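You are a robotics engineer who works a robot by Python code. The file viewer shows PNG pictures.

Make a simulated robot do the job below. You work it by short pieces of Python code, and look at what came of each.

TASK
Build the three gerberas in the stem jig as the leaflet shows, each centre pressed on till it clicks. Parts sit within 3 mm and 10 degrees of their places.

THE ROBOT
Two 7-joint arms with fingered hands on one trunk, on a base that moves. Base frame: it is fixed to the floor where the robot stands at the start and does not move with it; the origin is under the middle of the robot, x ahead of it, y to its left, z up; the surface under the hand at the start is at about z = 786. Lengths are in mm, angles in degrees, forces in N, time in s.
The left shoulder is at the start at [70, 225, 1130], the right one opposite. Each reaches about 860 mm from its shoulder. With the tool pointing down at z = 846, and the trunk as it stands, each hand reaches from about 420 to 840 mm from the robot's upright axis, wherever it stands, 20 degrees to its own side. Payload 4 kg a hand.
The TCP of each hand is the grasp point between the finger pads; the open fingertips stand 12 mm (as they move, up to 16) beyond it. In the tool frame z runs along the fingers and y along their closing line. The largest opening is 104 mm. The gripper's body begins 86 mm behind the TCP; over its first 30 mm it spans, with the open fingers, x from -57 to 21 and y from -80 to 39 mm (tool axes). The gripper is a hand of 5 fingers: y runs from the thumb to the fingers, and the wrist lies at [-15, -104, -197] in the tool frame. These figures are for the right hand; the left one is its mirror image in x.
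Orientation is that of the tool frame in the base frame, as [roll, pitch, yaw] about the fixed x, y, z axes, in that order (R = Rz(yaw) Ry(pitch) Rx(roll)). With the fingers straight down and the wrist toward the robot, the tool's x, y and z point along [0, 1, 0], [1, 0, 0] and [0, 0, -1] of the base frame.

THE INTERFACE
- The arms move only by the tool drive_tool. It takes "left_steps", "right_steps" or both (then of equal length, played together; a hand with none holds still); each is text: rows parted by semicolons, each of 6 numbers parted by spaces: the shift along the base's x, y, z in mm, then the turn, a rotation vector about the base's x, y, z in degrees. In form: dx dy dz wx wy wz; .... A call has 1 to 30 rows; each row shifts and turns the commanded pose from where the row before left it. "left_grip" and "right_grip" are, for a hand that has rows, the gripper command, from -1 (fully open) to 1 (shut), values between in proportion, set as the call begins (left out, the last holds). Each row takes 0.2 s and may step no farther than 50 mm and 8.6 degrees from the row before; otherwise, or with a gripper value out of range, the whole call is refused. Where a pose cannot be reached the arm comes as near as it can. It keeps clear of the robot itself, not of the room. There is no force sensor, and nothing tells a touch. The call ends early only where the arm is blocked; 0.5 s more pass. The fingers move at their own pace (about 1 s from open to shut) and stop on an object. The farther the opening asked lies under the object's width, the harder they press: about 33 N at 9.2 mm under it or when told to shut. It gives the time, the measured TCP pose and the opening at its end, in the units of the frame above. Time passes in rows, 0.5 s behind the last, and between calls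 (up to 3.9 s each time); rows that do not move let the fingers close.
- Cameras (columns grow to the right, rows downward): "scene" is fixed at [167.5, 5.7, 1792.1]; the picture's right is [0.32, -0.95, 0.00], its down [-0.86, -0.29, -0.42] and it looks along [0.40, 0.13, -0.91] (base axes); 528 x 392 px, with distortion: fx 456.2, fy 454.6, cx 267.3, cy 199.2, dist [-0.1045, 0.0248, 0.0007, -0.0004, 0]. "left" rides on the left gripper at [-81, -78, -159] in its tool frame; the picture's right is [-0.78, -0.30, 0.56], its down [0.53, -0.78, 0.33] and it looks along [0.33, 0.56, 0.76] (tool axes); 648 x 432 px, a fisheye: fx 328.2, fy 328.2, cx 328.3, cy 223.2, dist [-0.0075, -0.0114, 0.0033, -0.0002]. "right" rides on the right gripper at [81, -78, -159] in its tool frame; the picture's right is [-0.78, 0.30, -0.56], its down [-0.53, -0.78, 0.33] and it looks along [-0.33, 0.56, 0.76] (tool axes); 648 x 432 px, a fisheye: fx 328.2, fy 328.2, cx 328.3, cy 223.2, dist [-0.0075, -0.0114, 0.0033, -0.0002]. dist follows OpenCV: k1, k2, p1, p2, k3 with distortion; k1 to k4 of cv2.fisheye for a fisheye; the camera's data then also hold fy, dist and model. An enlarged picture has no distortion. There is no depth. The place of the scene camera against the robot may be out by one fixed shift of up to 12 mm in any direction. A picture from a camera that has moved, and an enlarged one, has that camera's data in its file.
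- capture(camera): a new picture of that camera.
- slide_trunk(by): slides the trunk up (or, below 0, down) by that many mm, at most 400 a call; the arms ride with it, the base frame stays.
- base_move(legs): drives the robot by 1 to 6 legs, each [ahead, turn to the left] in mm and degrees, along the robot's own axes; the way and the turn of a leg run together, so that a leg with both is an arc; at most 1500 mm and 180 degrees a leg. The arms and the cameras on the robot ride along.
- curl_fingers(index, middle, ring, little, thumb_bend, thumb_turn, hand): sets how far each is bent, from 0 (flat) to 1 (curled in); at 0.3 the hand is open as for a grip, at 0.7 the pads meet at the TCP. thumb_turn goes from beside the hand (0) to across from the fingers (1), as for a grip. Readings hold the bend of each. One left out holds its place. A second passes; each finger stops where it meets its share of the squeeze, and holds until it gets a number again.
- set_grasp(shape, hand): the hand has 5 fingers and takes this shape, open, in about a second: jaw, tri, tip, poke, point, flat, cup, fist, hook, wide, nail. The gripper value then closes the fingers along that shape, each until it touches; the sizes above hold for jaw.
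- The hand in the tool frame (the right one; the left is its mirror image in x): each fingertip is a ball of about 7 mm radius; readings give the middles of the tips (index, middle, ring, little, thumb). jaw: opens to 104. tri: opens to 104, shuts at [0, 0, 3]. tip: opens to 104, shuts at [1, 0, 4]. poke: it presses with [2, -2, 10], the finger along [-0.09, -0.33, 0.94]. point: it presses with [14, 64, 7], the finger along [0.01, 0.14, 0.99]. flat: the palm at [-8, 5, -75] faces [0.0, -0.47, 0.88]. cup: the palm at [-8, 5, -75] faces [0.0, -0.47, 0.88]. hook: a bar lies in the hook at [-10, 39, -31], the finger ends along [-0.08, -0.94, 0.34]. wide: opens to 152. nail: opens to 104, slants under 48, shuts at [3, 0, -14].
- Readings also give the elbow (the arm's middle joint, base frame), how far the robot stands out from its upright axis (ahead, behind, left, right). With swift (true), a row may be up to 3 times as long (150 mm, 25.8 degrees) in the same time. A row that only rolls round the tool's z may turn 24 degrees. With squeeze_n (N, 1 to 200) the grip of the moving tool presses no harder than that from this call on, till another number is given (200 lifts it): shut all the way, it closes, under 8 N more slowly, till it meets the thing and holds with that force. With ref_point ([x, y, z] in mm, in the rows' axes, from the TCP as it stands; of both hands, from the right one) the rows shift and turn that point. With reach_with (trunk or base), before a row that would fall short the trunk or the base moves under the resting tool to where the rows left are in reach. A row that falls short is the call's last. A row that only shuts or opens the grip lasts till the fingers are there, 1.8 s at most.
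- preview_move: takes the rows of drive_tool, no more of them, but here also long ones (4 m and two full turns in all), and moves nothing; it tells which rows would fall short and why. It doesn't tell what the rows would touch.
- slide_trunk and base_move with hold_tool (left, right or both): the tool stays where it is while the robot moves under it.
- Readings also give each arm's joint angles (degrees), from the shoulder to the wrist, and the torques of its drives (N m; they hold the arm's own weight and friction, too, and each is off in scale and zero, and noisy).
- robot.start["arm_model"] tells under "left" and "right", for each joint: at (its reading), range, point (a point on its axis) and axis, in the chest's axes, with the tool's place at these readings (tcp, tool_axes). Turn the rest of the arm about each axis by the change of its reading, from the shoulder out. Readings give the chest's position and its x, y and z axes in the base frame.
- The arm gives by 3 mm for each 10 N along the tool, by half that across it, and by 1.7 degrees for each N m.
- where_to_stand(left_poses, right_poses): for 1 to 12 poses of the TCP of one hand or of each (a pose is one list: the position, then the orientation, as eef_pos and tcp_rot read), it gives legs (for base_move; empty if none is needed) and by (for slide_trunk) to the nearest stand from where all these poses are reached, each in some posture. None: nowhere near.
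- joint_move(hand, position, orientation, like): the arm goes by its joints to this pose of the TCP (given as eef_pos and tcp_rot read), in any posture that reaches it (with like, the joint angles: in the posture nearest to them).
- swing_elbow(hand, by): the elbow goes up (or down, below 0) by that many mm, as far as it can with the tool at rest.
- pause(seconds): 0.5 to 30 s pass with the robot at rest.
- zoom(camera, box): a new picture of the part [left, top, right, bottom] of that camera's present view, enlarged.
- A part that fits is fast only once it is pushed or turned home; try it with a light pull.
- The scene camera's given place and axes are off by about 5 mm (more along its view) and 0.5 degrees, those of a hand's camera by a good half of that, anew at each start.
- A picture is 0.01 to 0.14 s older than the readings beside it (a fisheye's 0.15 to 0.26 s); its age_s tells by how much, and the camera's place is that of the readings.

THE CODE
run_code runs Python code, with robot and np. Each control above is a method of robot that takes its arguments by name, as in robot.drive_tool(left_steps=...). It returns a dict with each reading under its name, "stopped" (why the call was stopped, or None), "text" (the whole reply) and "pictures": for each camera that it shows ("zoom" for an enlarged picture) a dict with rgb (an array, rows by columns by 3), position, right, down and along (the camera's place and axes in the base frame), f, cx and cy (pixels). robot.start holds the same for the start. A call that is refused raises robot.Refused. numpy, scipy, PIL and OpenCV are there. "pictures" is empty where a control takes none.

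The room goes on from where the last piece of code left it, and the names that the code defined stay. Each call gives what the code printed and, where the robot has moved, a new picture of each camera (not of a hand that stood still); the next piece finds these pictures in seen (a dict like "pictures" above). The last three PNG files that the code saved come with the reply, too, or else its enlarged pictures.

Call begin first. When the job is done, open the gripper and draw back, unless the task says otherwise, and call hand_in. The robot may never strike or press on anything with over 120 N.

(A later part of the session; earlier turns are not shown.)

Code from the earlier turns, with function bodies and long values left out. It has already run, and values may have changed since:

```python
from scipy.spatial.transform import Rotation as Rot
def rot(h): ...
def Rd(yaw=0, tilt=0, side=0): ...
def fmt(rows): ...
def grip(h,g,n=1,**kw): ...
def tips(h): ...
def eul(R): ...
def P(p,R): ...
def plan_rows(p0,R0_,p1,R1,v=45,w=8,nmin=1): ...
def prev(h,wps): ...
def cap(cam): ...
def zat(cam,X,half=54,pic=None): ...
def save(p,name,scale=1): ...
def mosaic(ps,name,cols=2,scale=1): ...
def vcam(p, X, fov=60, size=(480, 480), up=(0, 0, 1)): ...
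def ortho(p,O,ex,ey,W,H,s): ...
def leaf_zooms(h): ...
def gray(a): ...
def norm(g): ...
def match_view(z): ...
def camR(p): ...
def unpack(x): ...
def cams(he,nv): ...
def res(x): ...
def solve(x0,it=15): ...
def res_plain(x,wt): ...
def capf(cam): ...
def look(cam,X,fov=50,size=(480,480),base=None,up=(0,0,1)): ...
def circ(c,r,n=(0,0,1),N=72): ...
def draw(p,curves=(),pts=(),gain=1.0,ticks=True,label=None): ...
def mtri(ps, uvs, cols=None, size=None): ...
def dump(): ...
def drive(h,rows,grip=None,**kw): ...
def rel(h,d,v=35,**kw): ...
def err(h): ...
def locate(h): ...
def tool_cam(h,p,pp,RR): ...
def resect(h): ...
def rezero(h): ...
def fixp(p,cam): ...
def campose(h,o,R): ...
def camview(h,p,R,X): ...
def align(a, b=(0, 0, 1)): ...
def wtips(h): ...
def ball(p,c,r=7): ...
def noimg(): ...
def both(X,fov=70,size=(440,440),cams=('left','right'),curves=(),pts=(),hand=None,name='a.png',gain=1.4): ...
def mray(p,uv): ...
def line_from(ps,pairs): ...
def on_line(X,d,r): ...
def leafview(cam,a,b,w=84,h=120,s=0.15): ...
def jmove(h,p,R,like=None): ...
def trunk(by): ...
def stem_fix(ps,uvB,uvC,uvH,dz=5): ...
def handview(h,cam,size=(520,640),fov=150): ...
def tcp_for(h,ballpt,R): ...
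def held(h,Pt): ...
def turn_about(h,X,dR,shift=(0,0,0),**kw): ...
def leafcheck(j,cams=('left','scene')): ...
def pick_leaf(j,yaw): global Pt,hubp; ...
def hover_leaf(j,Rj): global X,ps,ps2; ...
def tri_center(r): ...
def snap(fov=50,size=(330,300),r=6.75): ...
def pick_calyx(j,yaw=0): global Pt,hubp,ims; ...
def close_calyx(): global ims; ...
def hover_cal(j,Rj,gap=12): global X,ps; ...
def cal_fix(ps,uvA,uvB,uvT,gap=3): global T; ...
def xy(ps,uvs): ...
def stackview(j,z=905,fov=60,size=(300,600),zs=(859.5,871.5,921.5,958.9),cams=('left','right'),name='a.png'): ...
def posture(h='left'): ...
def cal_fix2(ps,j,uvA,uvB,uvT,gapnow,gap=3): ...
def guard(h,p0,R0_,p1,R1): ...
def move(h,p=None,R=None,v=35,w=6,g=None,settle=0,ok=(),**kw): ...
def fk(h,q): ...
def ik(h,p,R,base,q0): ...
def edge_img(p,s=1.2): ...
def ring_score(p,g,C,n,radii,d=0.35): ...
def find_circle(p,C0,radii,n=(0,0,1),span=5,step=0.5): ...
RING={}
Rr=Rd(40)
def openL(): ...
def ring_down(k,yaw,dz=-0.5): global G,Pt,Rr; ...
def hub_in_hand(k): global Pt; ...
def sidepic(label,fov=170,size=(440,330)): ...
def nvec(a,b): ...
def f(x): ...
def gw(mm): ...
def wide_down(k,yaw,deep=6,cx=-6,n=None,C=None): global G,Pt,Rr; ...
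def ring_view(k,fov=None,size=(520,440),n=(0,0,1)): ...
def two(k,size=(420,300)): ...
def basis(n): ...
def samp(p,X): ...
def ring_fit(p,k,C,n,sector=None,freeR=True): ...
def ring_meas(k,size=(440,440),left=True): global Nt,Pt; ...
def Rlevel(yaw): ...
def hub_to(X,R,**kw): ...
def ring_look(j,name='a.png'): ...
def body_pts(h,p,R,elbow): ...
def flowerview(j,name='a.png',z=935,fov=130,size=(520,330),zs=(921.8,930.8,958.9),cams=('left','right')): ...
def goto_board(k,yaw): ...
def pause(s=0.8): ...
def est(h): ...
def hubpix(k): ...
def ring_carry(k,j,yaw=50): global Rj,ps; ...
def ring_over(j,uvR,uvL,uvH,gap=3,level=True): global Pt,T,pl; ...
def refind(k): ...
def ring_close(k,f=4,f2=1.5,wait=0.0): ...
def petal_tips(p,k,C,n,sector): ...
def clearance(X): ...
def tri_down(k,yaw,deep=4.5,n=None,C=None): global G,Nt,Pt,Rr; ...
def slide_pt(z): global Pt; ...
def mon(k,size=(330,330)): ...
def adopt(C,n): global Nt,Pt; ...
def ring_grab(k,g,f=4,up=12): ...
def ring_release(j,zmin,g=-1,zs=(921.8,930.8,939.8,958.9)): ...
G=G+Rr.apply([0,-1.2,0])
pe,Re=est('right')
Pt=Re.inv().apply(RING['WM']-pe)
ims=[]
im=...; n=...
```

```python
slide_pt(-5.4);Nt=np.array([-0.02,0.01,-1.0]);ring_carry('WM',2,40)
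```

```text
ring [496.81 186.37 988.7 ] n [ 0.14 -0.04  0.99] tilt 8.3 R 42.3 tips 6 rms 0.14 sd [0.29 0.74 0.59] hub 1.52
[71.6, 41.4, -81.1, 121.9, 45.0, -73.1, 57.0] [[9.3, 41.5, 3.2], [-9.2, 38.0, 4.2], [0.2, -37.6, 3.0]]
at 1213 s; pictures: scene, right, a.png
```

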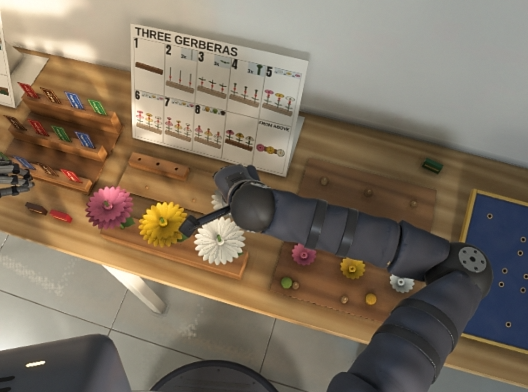

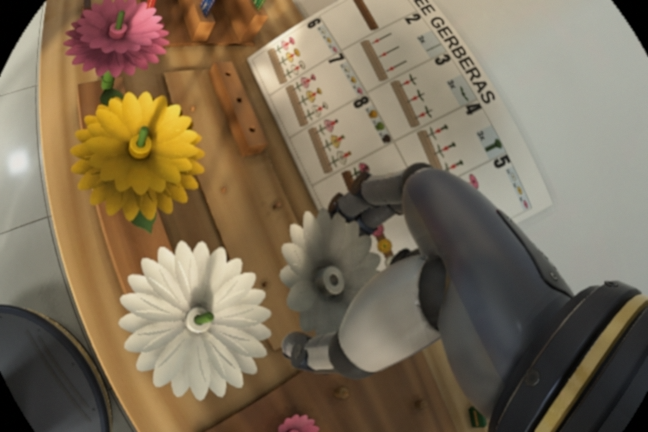

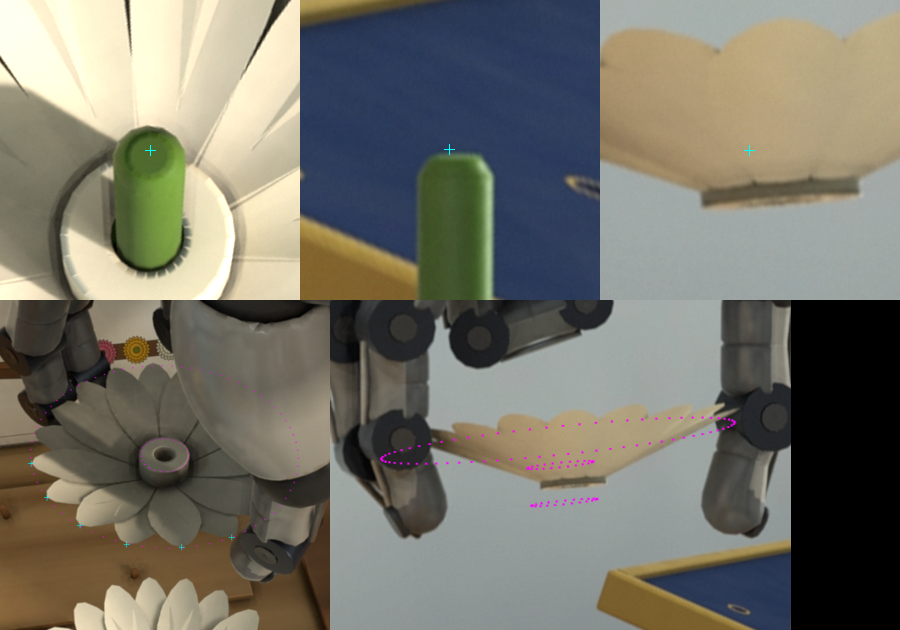

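```python
nn=np.array([0.12,-0.05,1]);Nt=est('right')[1].inv().apply(nn/np.linalg.norm(nn))
pl=ring_over(2,(148,152),(456,156),(775,111),gap=3,level=True);print(tips('right')[[0,1,4]].tolist())
```

```text
tip [430.78 194.74 958.46] [0.25 0.25] hub [493.75 186.72 992.61] [-3.06  0.35  3.9 ] [0. 0.]
hub in own view [-0.43  0.08  0.  ] 1.61 hub-tip [-0.65 -0.15 12.19]
[[9.3, 41.5, 3.2], [-9.2, 38.0, 4.2], [1.1, -38.8, 3.0]]
at 1215 s; pictures: scene, right, a.png
```

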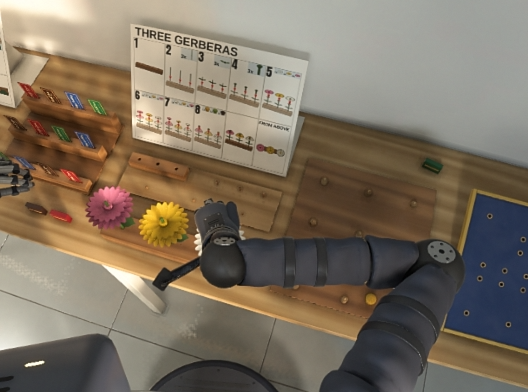

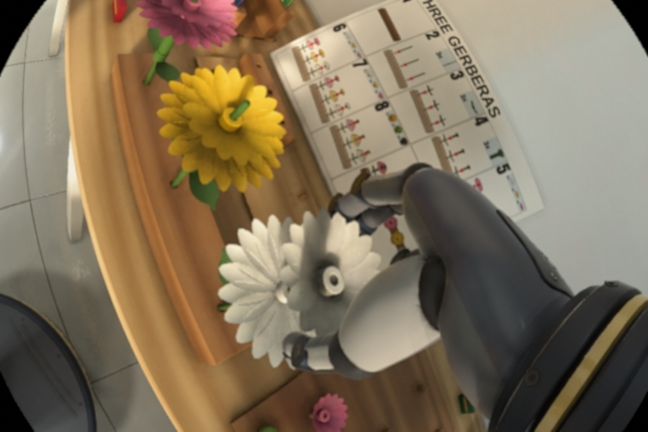

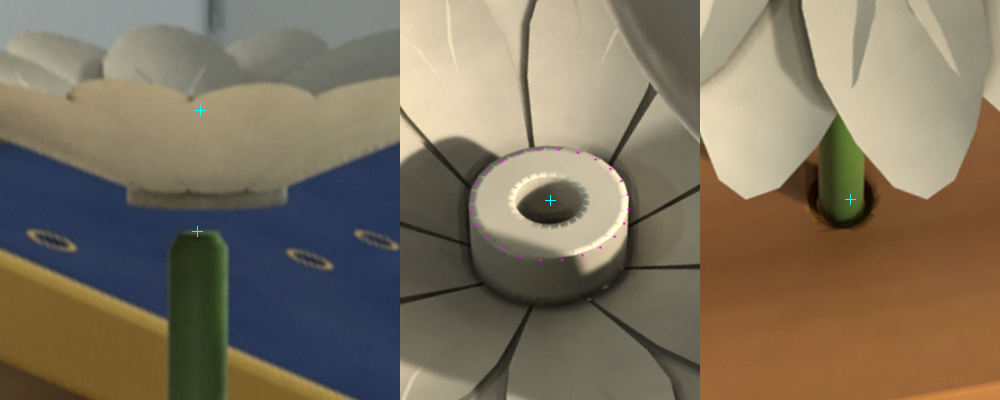

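```python
rel('right',(0.85,0.35,-1.5),v=2.5,settle=1);rel('right',(0,0,-11.5),v=2.5,settle=1);pause(0.5);pl=ring_look(2);print(err('right'),wtips('right')[[0,1,4]])
```

```text
hub in own view [ 0.15 -0.16  0.  ] 1.65 hub-tip [ 0.71 -0.   -1.09]
[-0.49 -0.28 -0.24  0.06  0.06  0.07] [[456.2  227.05 946.38]
 [465.42 210.65 947.59]
 [400.34 168.94 942.11]]
at 1217 s; pictures: scene, right, a.png
```

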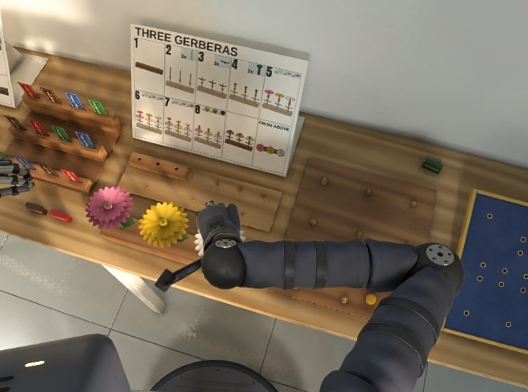

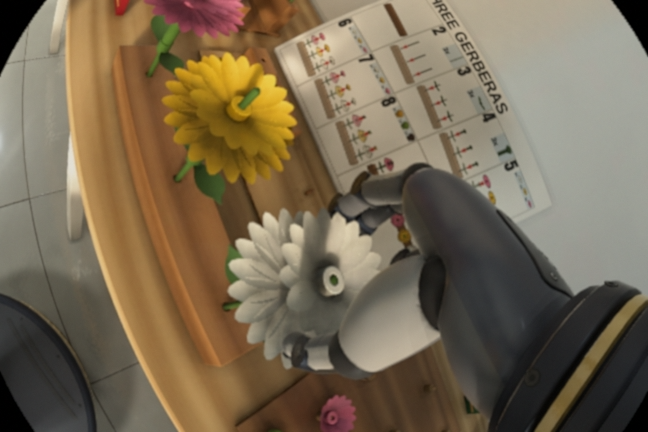

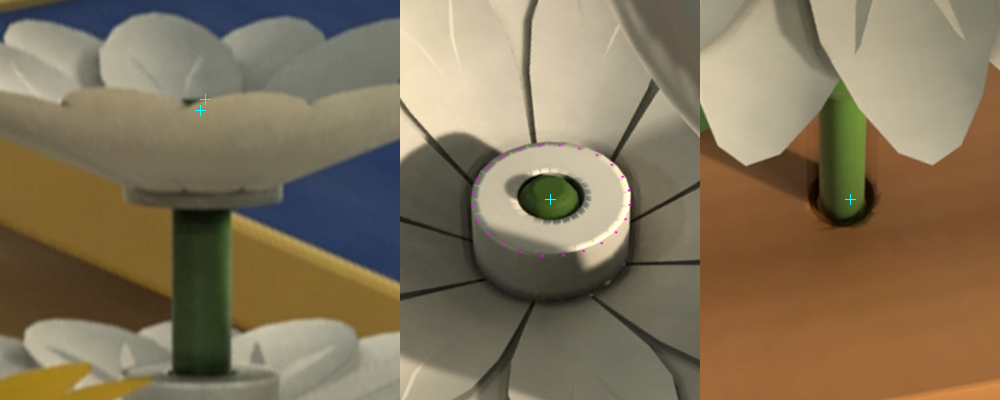

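```python
ps=ring_release(2,940.5)
```

```text
dz -1.605375561771666
[[9.3, 58.6, 2.8], [-9.4, 58.2, 4.2], [-0.1, -59.8, 1.0]]
at 1228 s; pictures: scene, right, a.png
```

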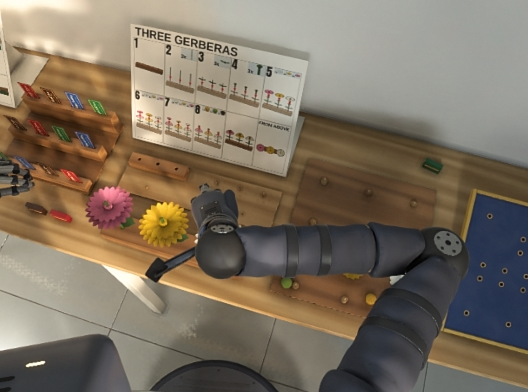

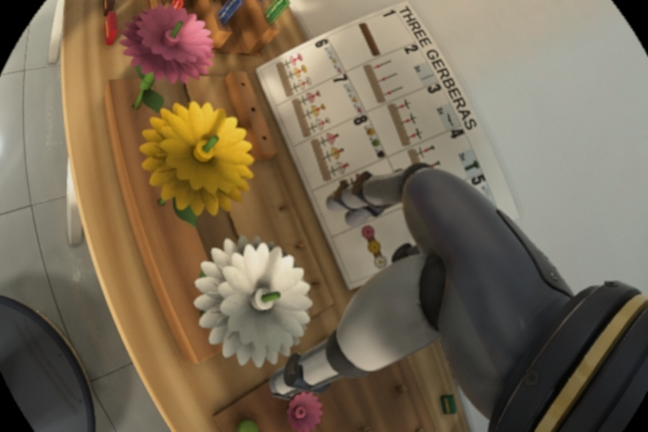

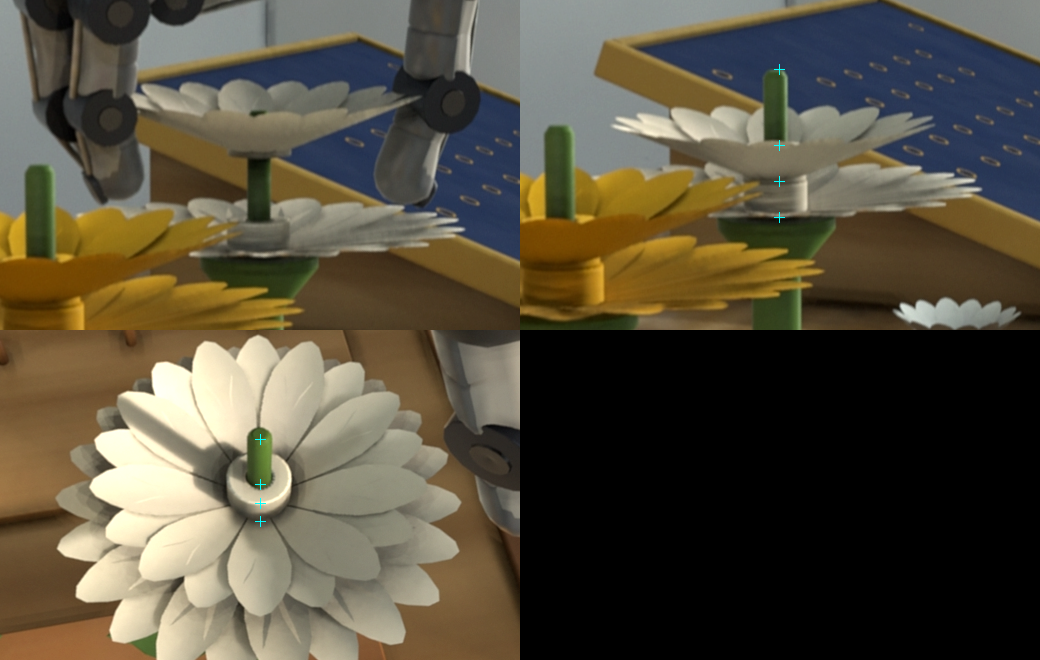

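```python
goto_board('PS',45);pause();refind('PS');tri_down('PS',45,deep=10.5)
im,C,n=mon('PS',(500,500));save(im,'a.png');print(Pt,wtips('right')[[0,1,4]])
```

```text
refind [-0.67  1.34  0.  ] 1.7 [ 0.89 -0.49  1.4  -0.05 -0.05 -0.07]
ring [497.35  29.89 807.7 ] n [ 0. -0.  1.] tilt 0.3 R 28.0 tips 6 rms 0.05 sd [0.22 0.99 0.71] hub 1.69
   t 1244.3 hub(tool, by size) [0.4  0.56 3.56] n [-0.  0. -1.] [ 40.6  40.7 -42.9]
[0.54 0.4  3.18] [[519.7   64.42 806.68]
 [532.15  52.12 806.18]
 [467.02  -0.98 806.08]]
at 1244 s; pictures: scene, right, a.png
```

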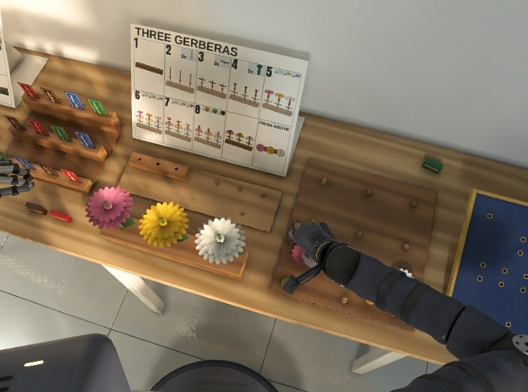

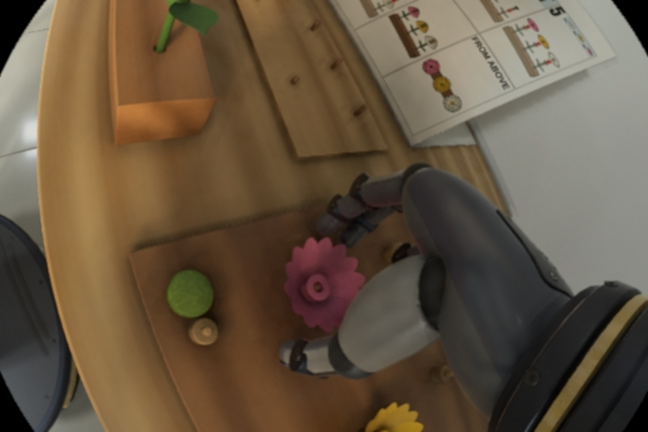

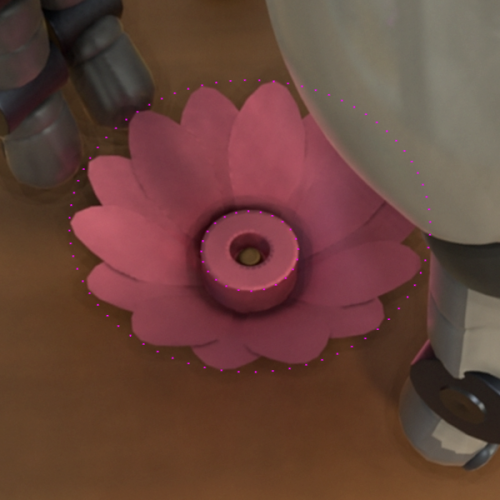

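```python
rel('right',Rr.apply([0.6,-1.2,0.3]),v=2,settle=1);ring_grab('PS',0.5)
```

```text
[[9.3, 20.8, 4.1], [-8.4, 21.3, 4.6], [0.0, -28.8, 2.7]]
ring [499.03  28.33 807.6 ] n [ 0.01 -0.12  0.99] tilt 7.0 R 28.6 tips 6 rms 1.15 sd [0.54 1.01 1.4 ] hub 1.62
   t 1246.9 hub(tool, by size) [-0.89  0.31  0.37] n [-0.09 -0.08 -0.99] [ 20.8  21.3 -28.8]
ring [499.14  28.58 820.3 ] n [ 0.05 -0.15  0.99] tilt 8.9 R 29.7 tips 5 rms 0.2 sd [0.38 0.87 0.95] hub 1.64
   t 1249.0 hub(tool, by size) [ 1.86 -2.23 -5.63] n [-0.14 -0.07 -0.99] [ 20.8  21.3 -28.8]
ring [499.16  28.39 820.3 ] n [ 0.06 -0.13  0.99] tilt 8.4 R 29.7 tips 5 rms 0.22 sd [0.45 1.13 0.95] hub 1.55
   t 1251.0 hub(tool, by size) [ 1.73 -2.35 -5.65] n [-0.14 -0.05 -0.99] [ 20.8  21.3 -28.8]
at 1251 s; pictures: scene, right, a.png
```

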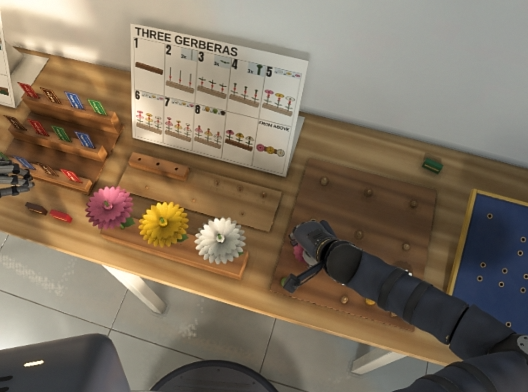

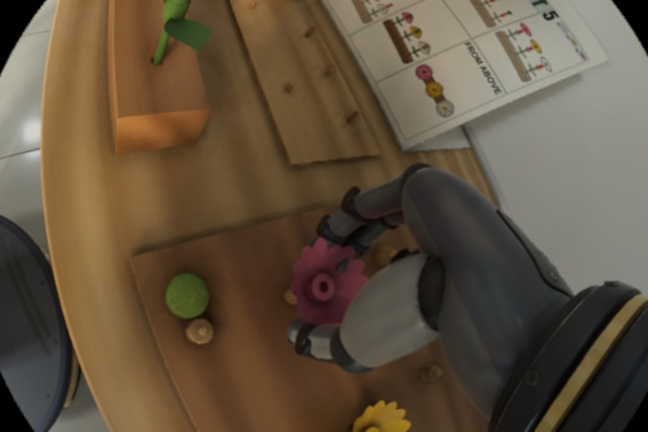

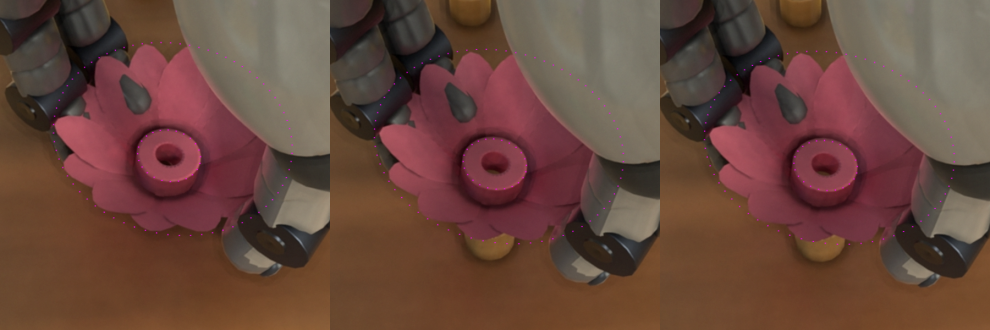

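```python
slide_pt(0.5);Nt=np.array([-0.1,-0.06,-0.993]);ring_carry('PS',0,50)
```

```text
ring [482.37 438.54 988.18] n [ 0.04 -0.01  1.  ] tilt 2.4 R 29.0 tips 5 rms 0.27 sd [0.44 1.17 1.  ] hub 1.58
[78.2, -5.3, -84.5, 75.3, 49.1, -73.5, 46.2] [[9.3, 20.8, 4.1], [-8.4, 21.3, 4.6], [0.4, -29.2, 3.3]]
at 1260 s; pictures: scene, right, a.png
```

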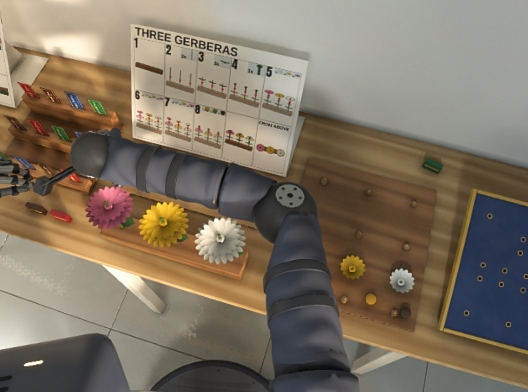

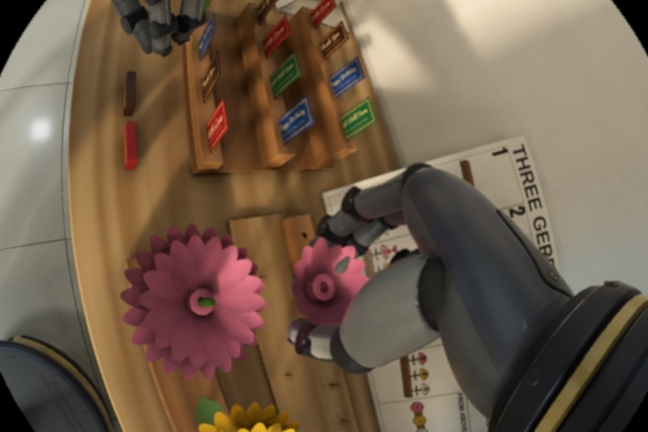

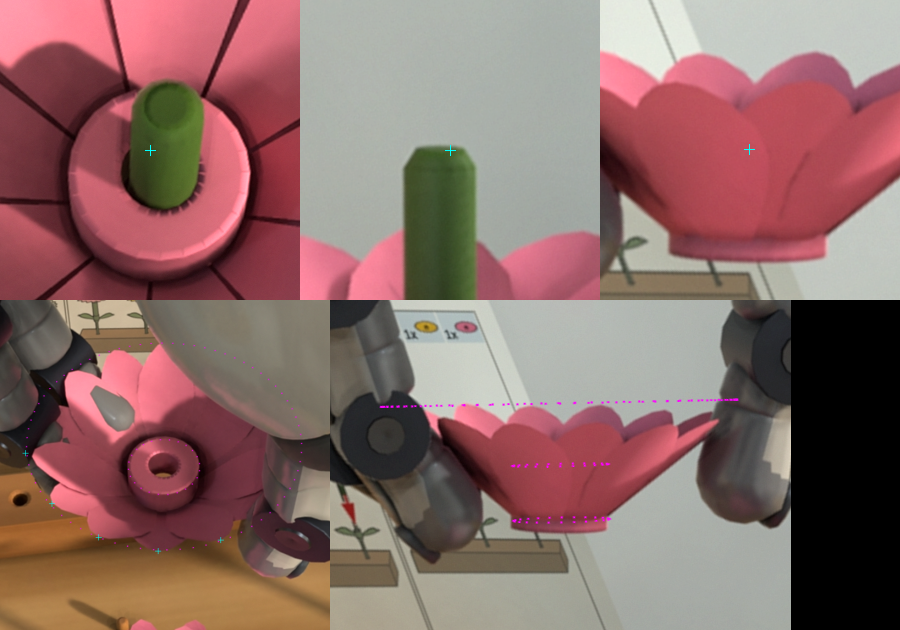

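```python
pl=ring_over(0,(167,105),(439,149),(748,162),gap=3,level=False)
```

```text
tip [424.3  442.19 958.46] [0.46 0.46] hub [483.07 438.33 986.98] [ 0.7  -0.22 -1.2 ] [0.21 0.21]
hub in own view [ 1.09 -0.11  0.  ] 1.38 hub-tip [ 0.83  0.06 11.99]
at 1261 s; pictures: scene, right, a.png
```

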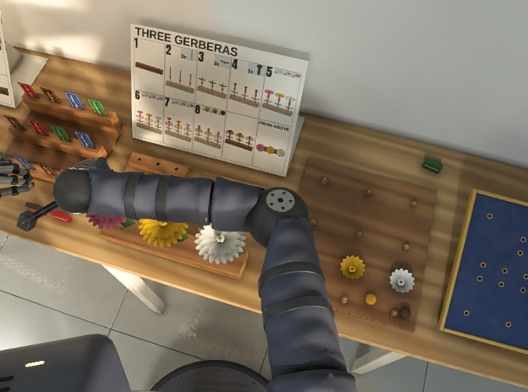

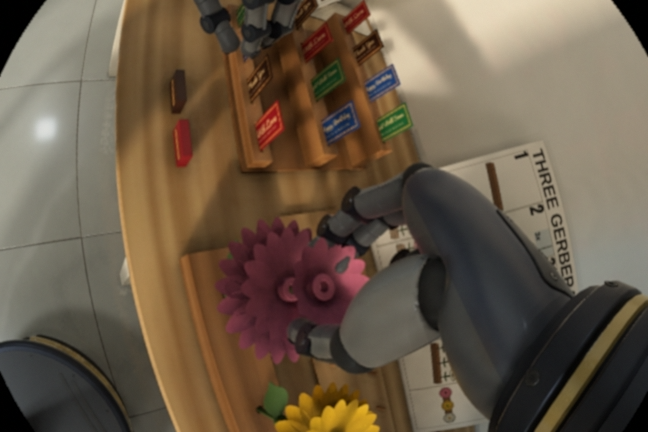

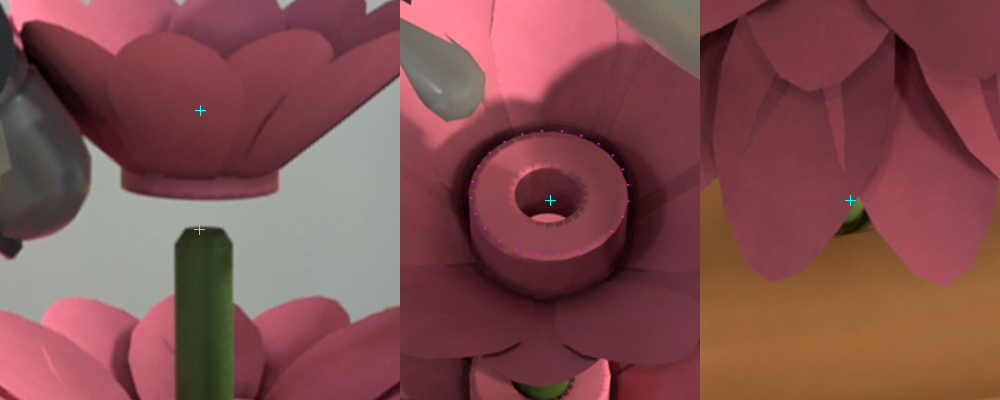

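```python
rel('right',(-0.6,-0.1,-12),v=2.5,settle=1);pause(0.5);pl=ring_look(0);print(err('right'),wtips('right')[[0,1,4]])
```

```text
hub in own view [ 0.9  -0.02  0.  ] 1.65 hub-tip [ 0.3  -0.09  0.7 ]
[ 0.03  0.08  0.89 -0.1  -0.01 -0.05] [[428.34 463.95 954.45]
 [442.2  452.99 955.72]
 [402.87 420.26 959.22]]
at 1263 s; pictures: scene, right, a.png
```

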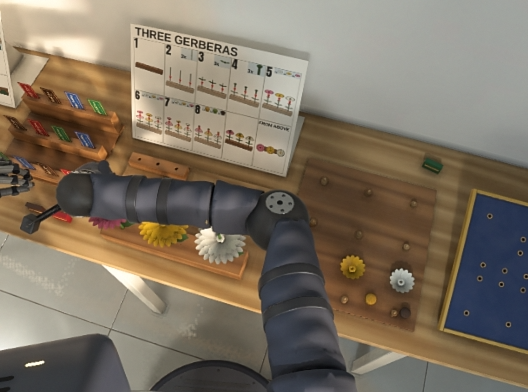

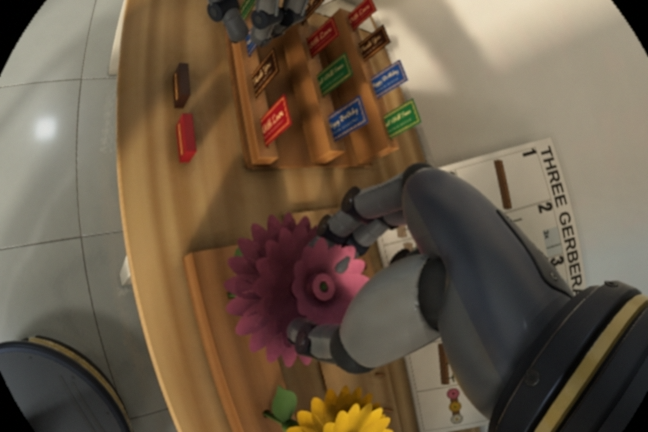

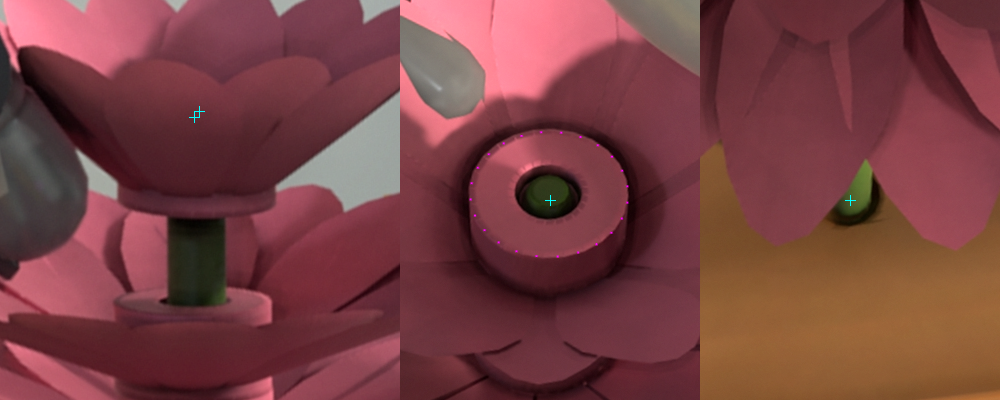

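```python
X=held('right',Pt);turn_about('right',X-[0,0,4],Rot.from_rotvec(3*np.array([0.77,-0.64,0]),degrees=True),shift=(-3.3,2.4,0),v=1.5,w=1,settle=1)
print(wtips('right')[[0,1,4]])
ps=ring_release(0,960,g=1-2*68/104,zs=(921.8,930.8,939.8,948.8,958.9))
```

```text
[[425.   466.37 955.38]
 [438.82 455.35 956.67]
 [399.42 422.54 957.55]]
dz 4.619129868321579
[[9.0, 40.7, 3.9], [-8.9, 40.9, 4.0], [-0.7, -41.6, 2.6]]
at 1269 s; pictures: scene, right, a.png
```

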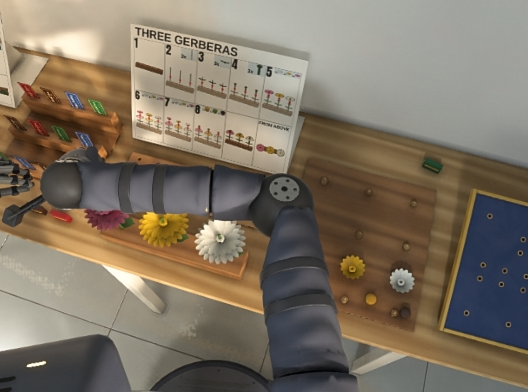

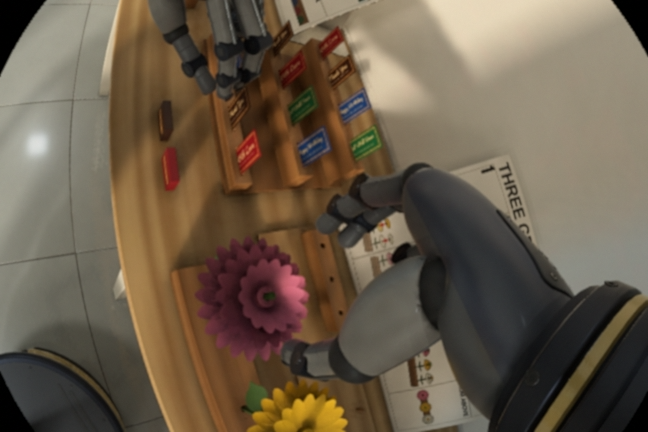

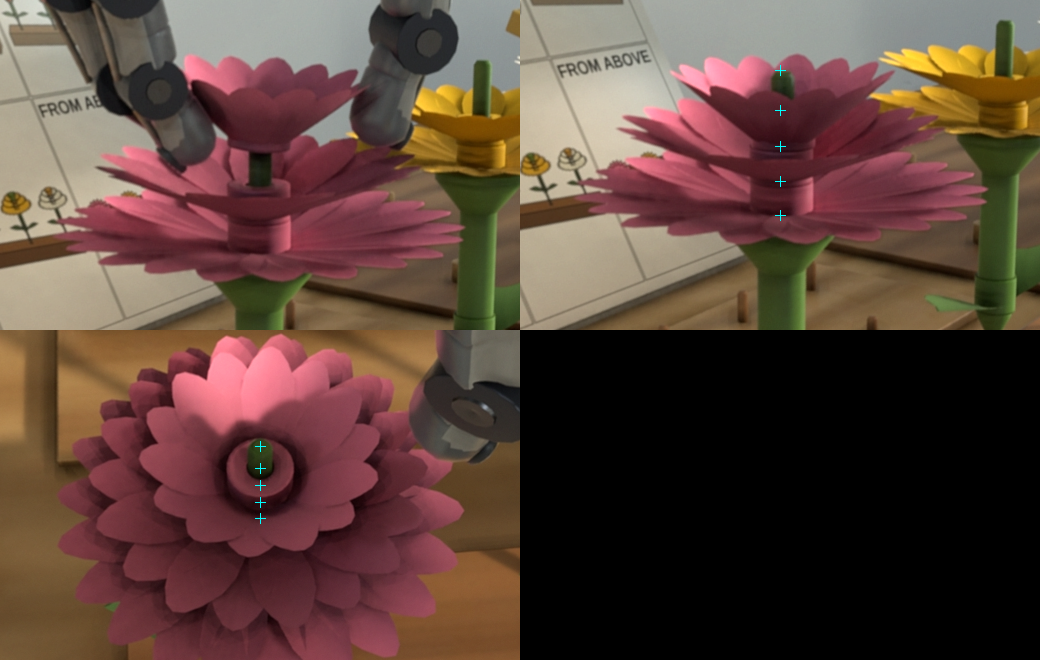

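```python
goto_board('YS',45);pause();refind('YS');tri_down('YS',45,deep=10.5)
im,C,n=mon('YS',(500,500));save(im,'a.png');print(Pt,wtips('right')[[0,1,4]])
```

```text
refind [-0.56  0.07  0.  ] 1.7 [ 0.18 -0.19 -0.77  0.05 -0.05 -0.07]
ring [501.17 -82.15 807.7 ] n [-0.    0.01  1.  ] tilt 0.4 R 27.7 tips 6 rms 0.1 sd [0.22 1.03 0.74] hub 1.69
   t 1281.2 hub(tool, by size) [-0.53  0.75  5.25] n [ 0.01  0.   -1.  ] [ 40.7  40.9 -41.6]
[-0.02 -0.18  2.86] [[ 524.3   -47.22  806.69]
 [ 537.09  -59.73  806.59]
 [ 472.96 -112.27  807.93]]
at 1281 s; pictures: scene, right, a.png
```

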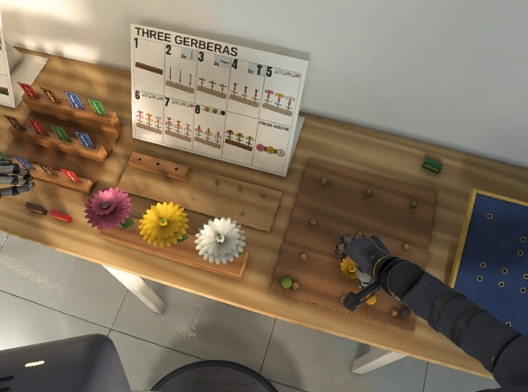

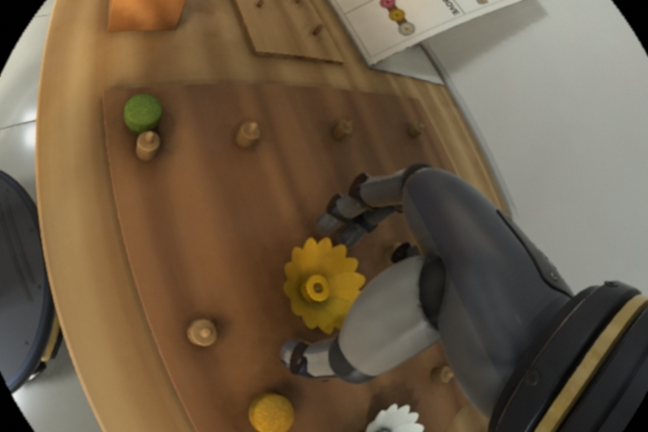

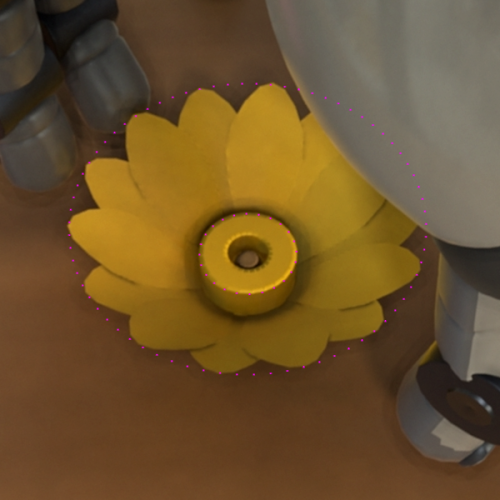

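```python
rel('right',Rr.apply([0.6,-1.2,0.6]),v=2,settle=1);ring_grab('YS',0.5)
```

```text
[[9.7, 24.1, 3.6], [-9.6, 21.9, 4.3], [0.3, -25.1, 3.1]]
ring [505.42 -81.93 807.24] n [ 0.18 -0.09  0.98] tilt 11.9 R 29.4 tips 4 rms 0.1 sd [0.35 0.77 0.83] hub 1.5
   t 1283.6 hub(tool, by size) [ 0.72  0.31 -4.33] n [-0.19  0.07 -0.98] [ 24.1  21.9 -25.1]
ring [505.55 -81.36 819.07] n [ 0.17 -0.07  0.98] tilt 10.6 R 29.3 tips 4 rms 0.14 sd [0.35 0.81 0.87] hub 1.54
   t 1285.7 hub(tool, by size) [ 0.4   0.84 -3.85] n [-0.17  0.07 -0.98] [ 24.1  21.9 -23.9]
ring [505.56 -81.37 819.07] n [ 0.17 -0.08  0.98] tilt 10.7 R 29.4 tips 4 rms 0.11 sd [0.35 0.79 0.85] hub 1.54
   t 1287.7 hub(tool, by size) [ 0.55  0.67 -4.18] n [-0.17  0.07 -0.98] [ 24.1  21.9 -23.9]
at 1288 s; pictures: scene, right, a.png
```

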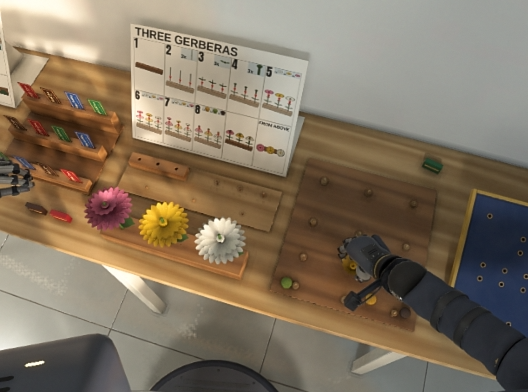

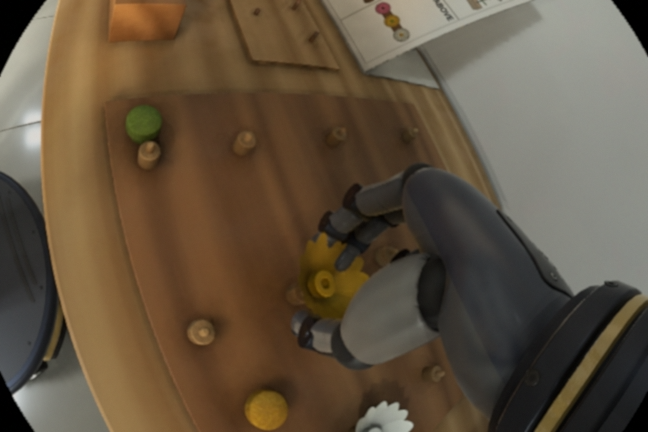

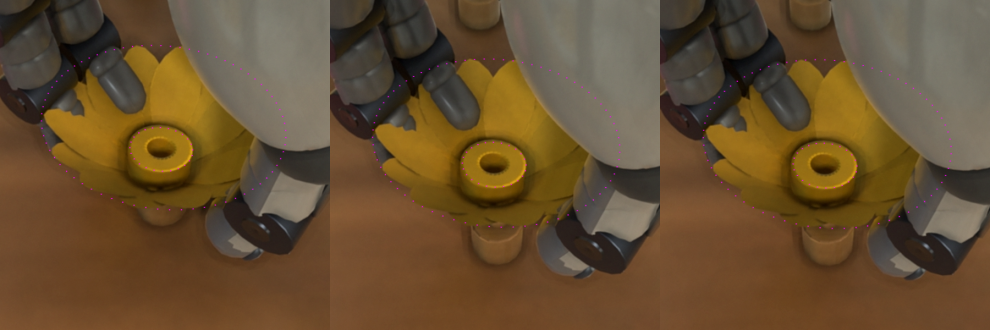

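```python
ims=[]
for i in range(2):
    pause(1.5);im,C,n=mon('YS');adopt(C,n);ims.append(im)
mosaic(ims,'a.png',2);print(Pt,Nt)
```

```text
ring [505.53 -81.37 819.07] n [ 0.17 -0.08  0.98] tilt 10.8 R 29.5 tips 4 rms 0.13 sd [0.36 0.81 0.86] hub 1.52
   t 1289.2 hub(tool, by size) [ 0.7   0.52 -4.46] n [-0.18  0.07 -0.98] [ 24.1  21.9 -23.9]
ring [505.54 -81.37 819.07] n [ 0.17 -0.08  0.98] tilt 10.9 R 29.5 tips 4 rms 0.14 sd [0.36 0.81 0.87] hub 1.53
   t 1290.7 hub(tool, by size) [ 0.76  0.46 -4.59] n [-0.18  0.07 -0.98] [ 24.1  21.9 -23.9]
[-3.1   4.14  2.86] [-0.18  0.07 -0.98]
at 1291 s; pictures: scene, a.png
```

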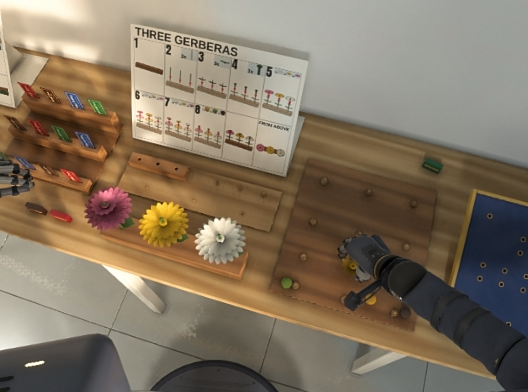

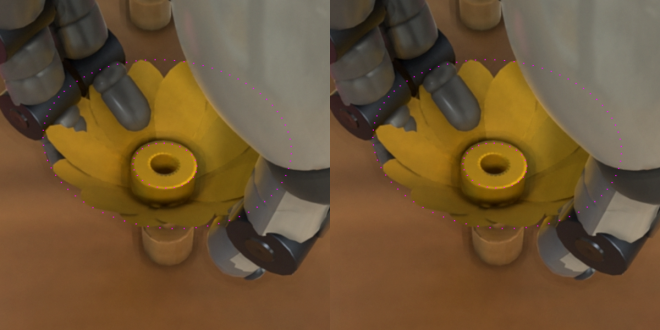

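```python
slide_pt(0.5);Nt=np.array([-0.16,0.06,-0.985]);ring_carry('YS',1,45)
```

```text
ring [488.74 312.88 988.93] n [-0.01  0.02  1.  ] tilt 1.8 R 28.1 tips 5 rms 0.13 sd [0.34 0.96 0.71] hub 1.64
[74.9, 16.8, -85.3, 106.9, 37.5, -80.4, 57.7] [[9.7, 24.1, 3.6], [-9.6, 21.9, 4.3], [-0.6, -23.9, 2.8]]
at 1298 s; pictures: scene, right, a.png
```

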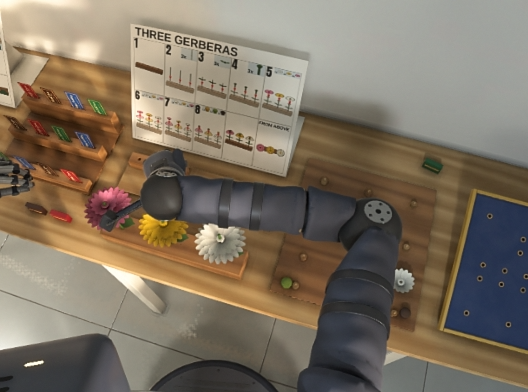

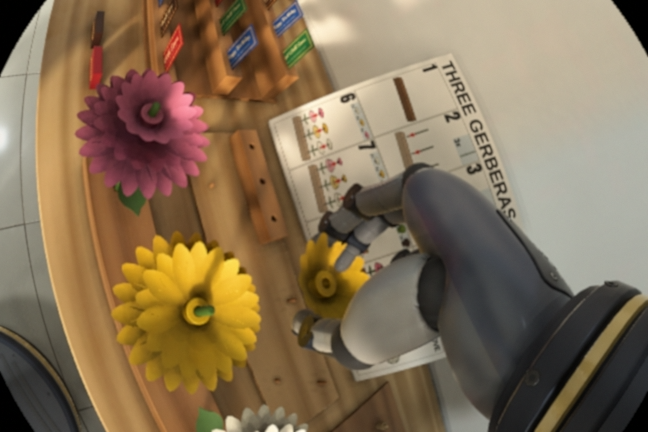

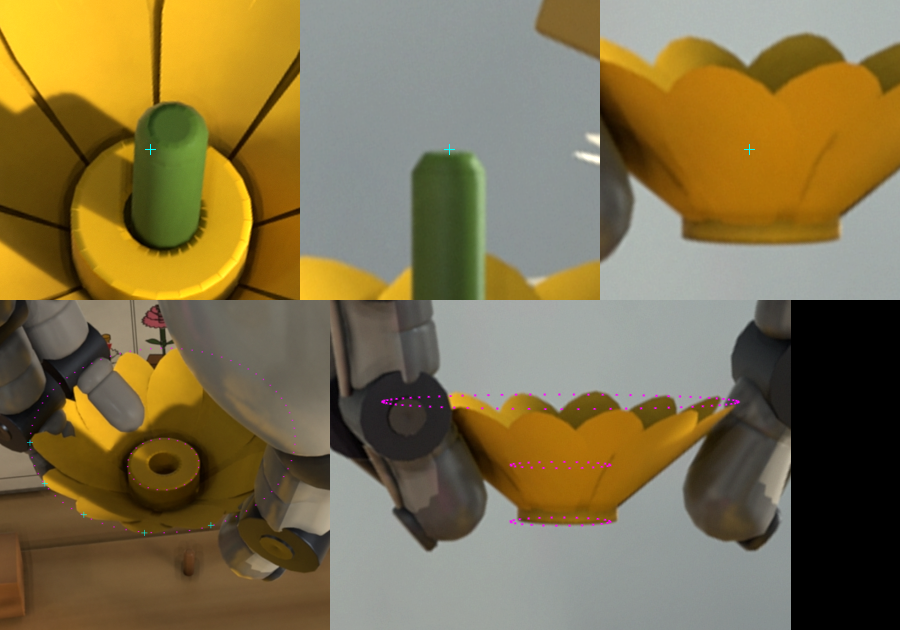

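```python
pl=ring_over(1,(171,125),(448,153),(761,148),gap=3,level=False)
```

```text
tip [428.23 316.88 958.46] [0.44 0.44] hub [487.8  312.78 989.35] [-0.93 -0.11  0.42] [0.41 0.41]
hub in own view [0.25 0.19 0.  ] 1.63 hub-tip [ 0.25 -0.05 11.89]
at 1300 s; pictures: scene, right, a.png
```

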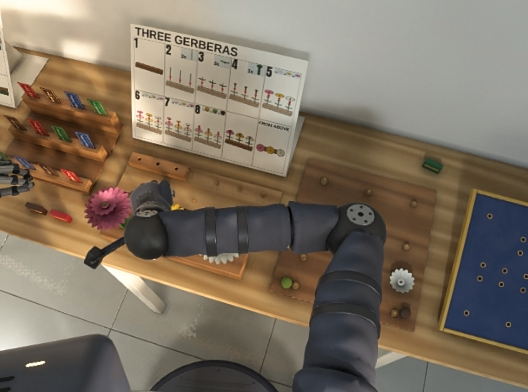

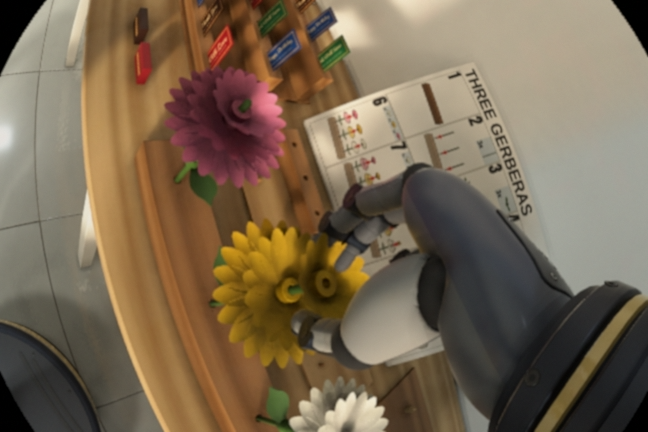

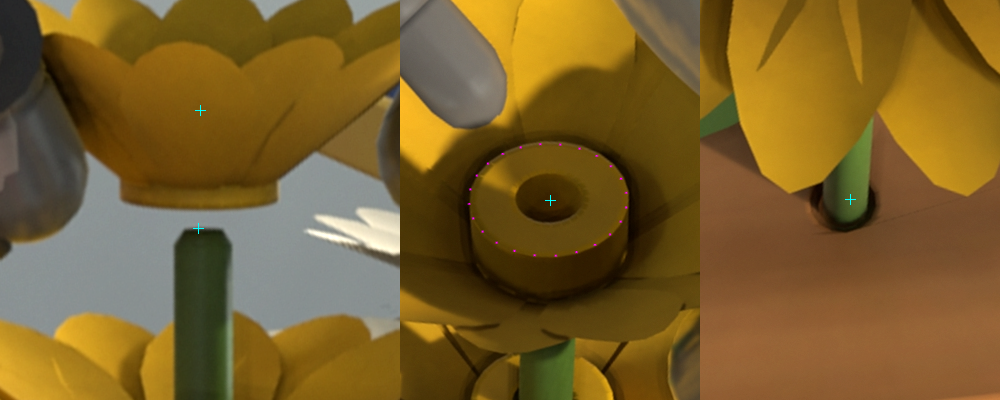

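```python
rel('right',(-0.4,-0.1,-11.5),v=2.5,settle=1);pause(0.5);pl=ring_look(1);print(err('right'),wtips('right')[[0,1,4]])
```

```text
hub in own view [0.96 0.34 0.  ] 1.67 hub-tip [-0.04 -0.1   0.35]
[-0.98 -0.53 -0.24 -0.04  0.15 -0.03] [[434.99 339.08 954.69]
 [446.96 323.93 956.95]
 [408.28 297.88 954.38]]
at 1302 s; pictures: scene, right, a.png
```

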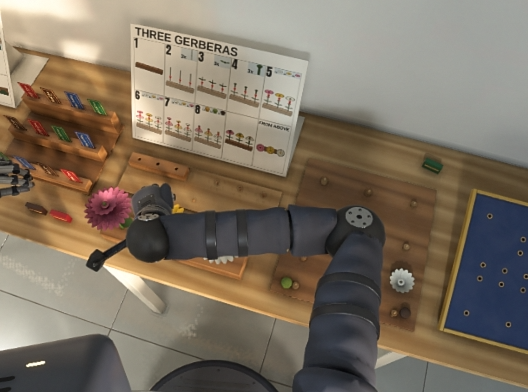

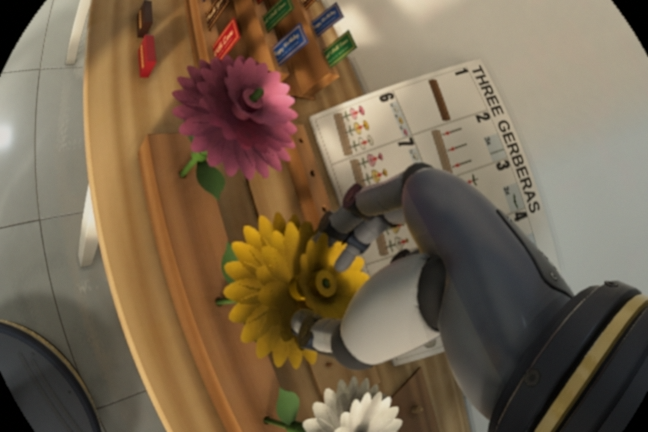

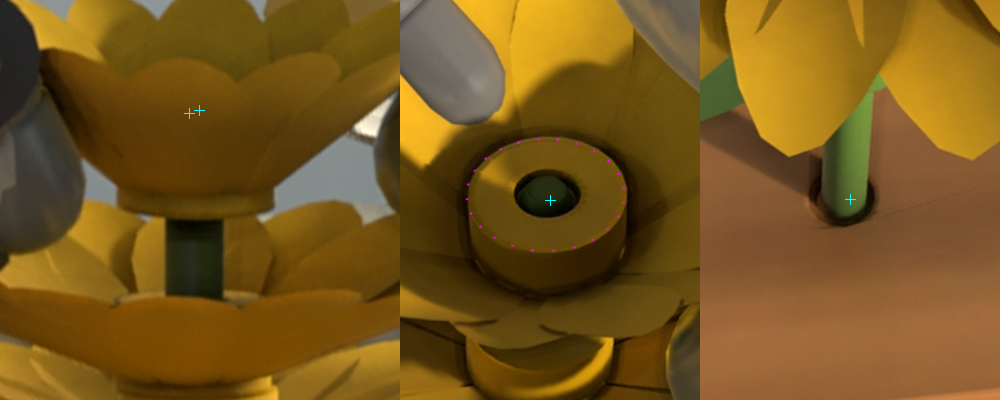

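```python
rel('right',(-2.0,2.7,0.8),v=1.5,settle=1)
ps=ring_release(1,960,g=1-2*68/104,zs=(921.8,930.8,939.8,948.8,958.9))
```

```text
dz 4.9196874014996865
[[8.9, 40.3, 3.8], [-8.3, 40.4, 4.0], [-0.8, -43.3, 2.7]]
at 1307 s; pictures: scene, right, a.png
```

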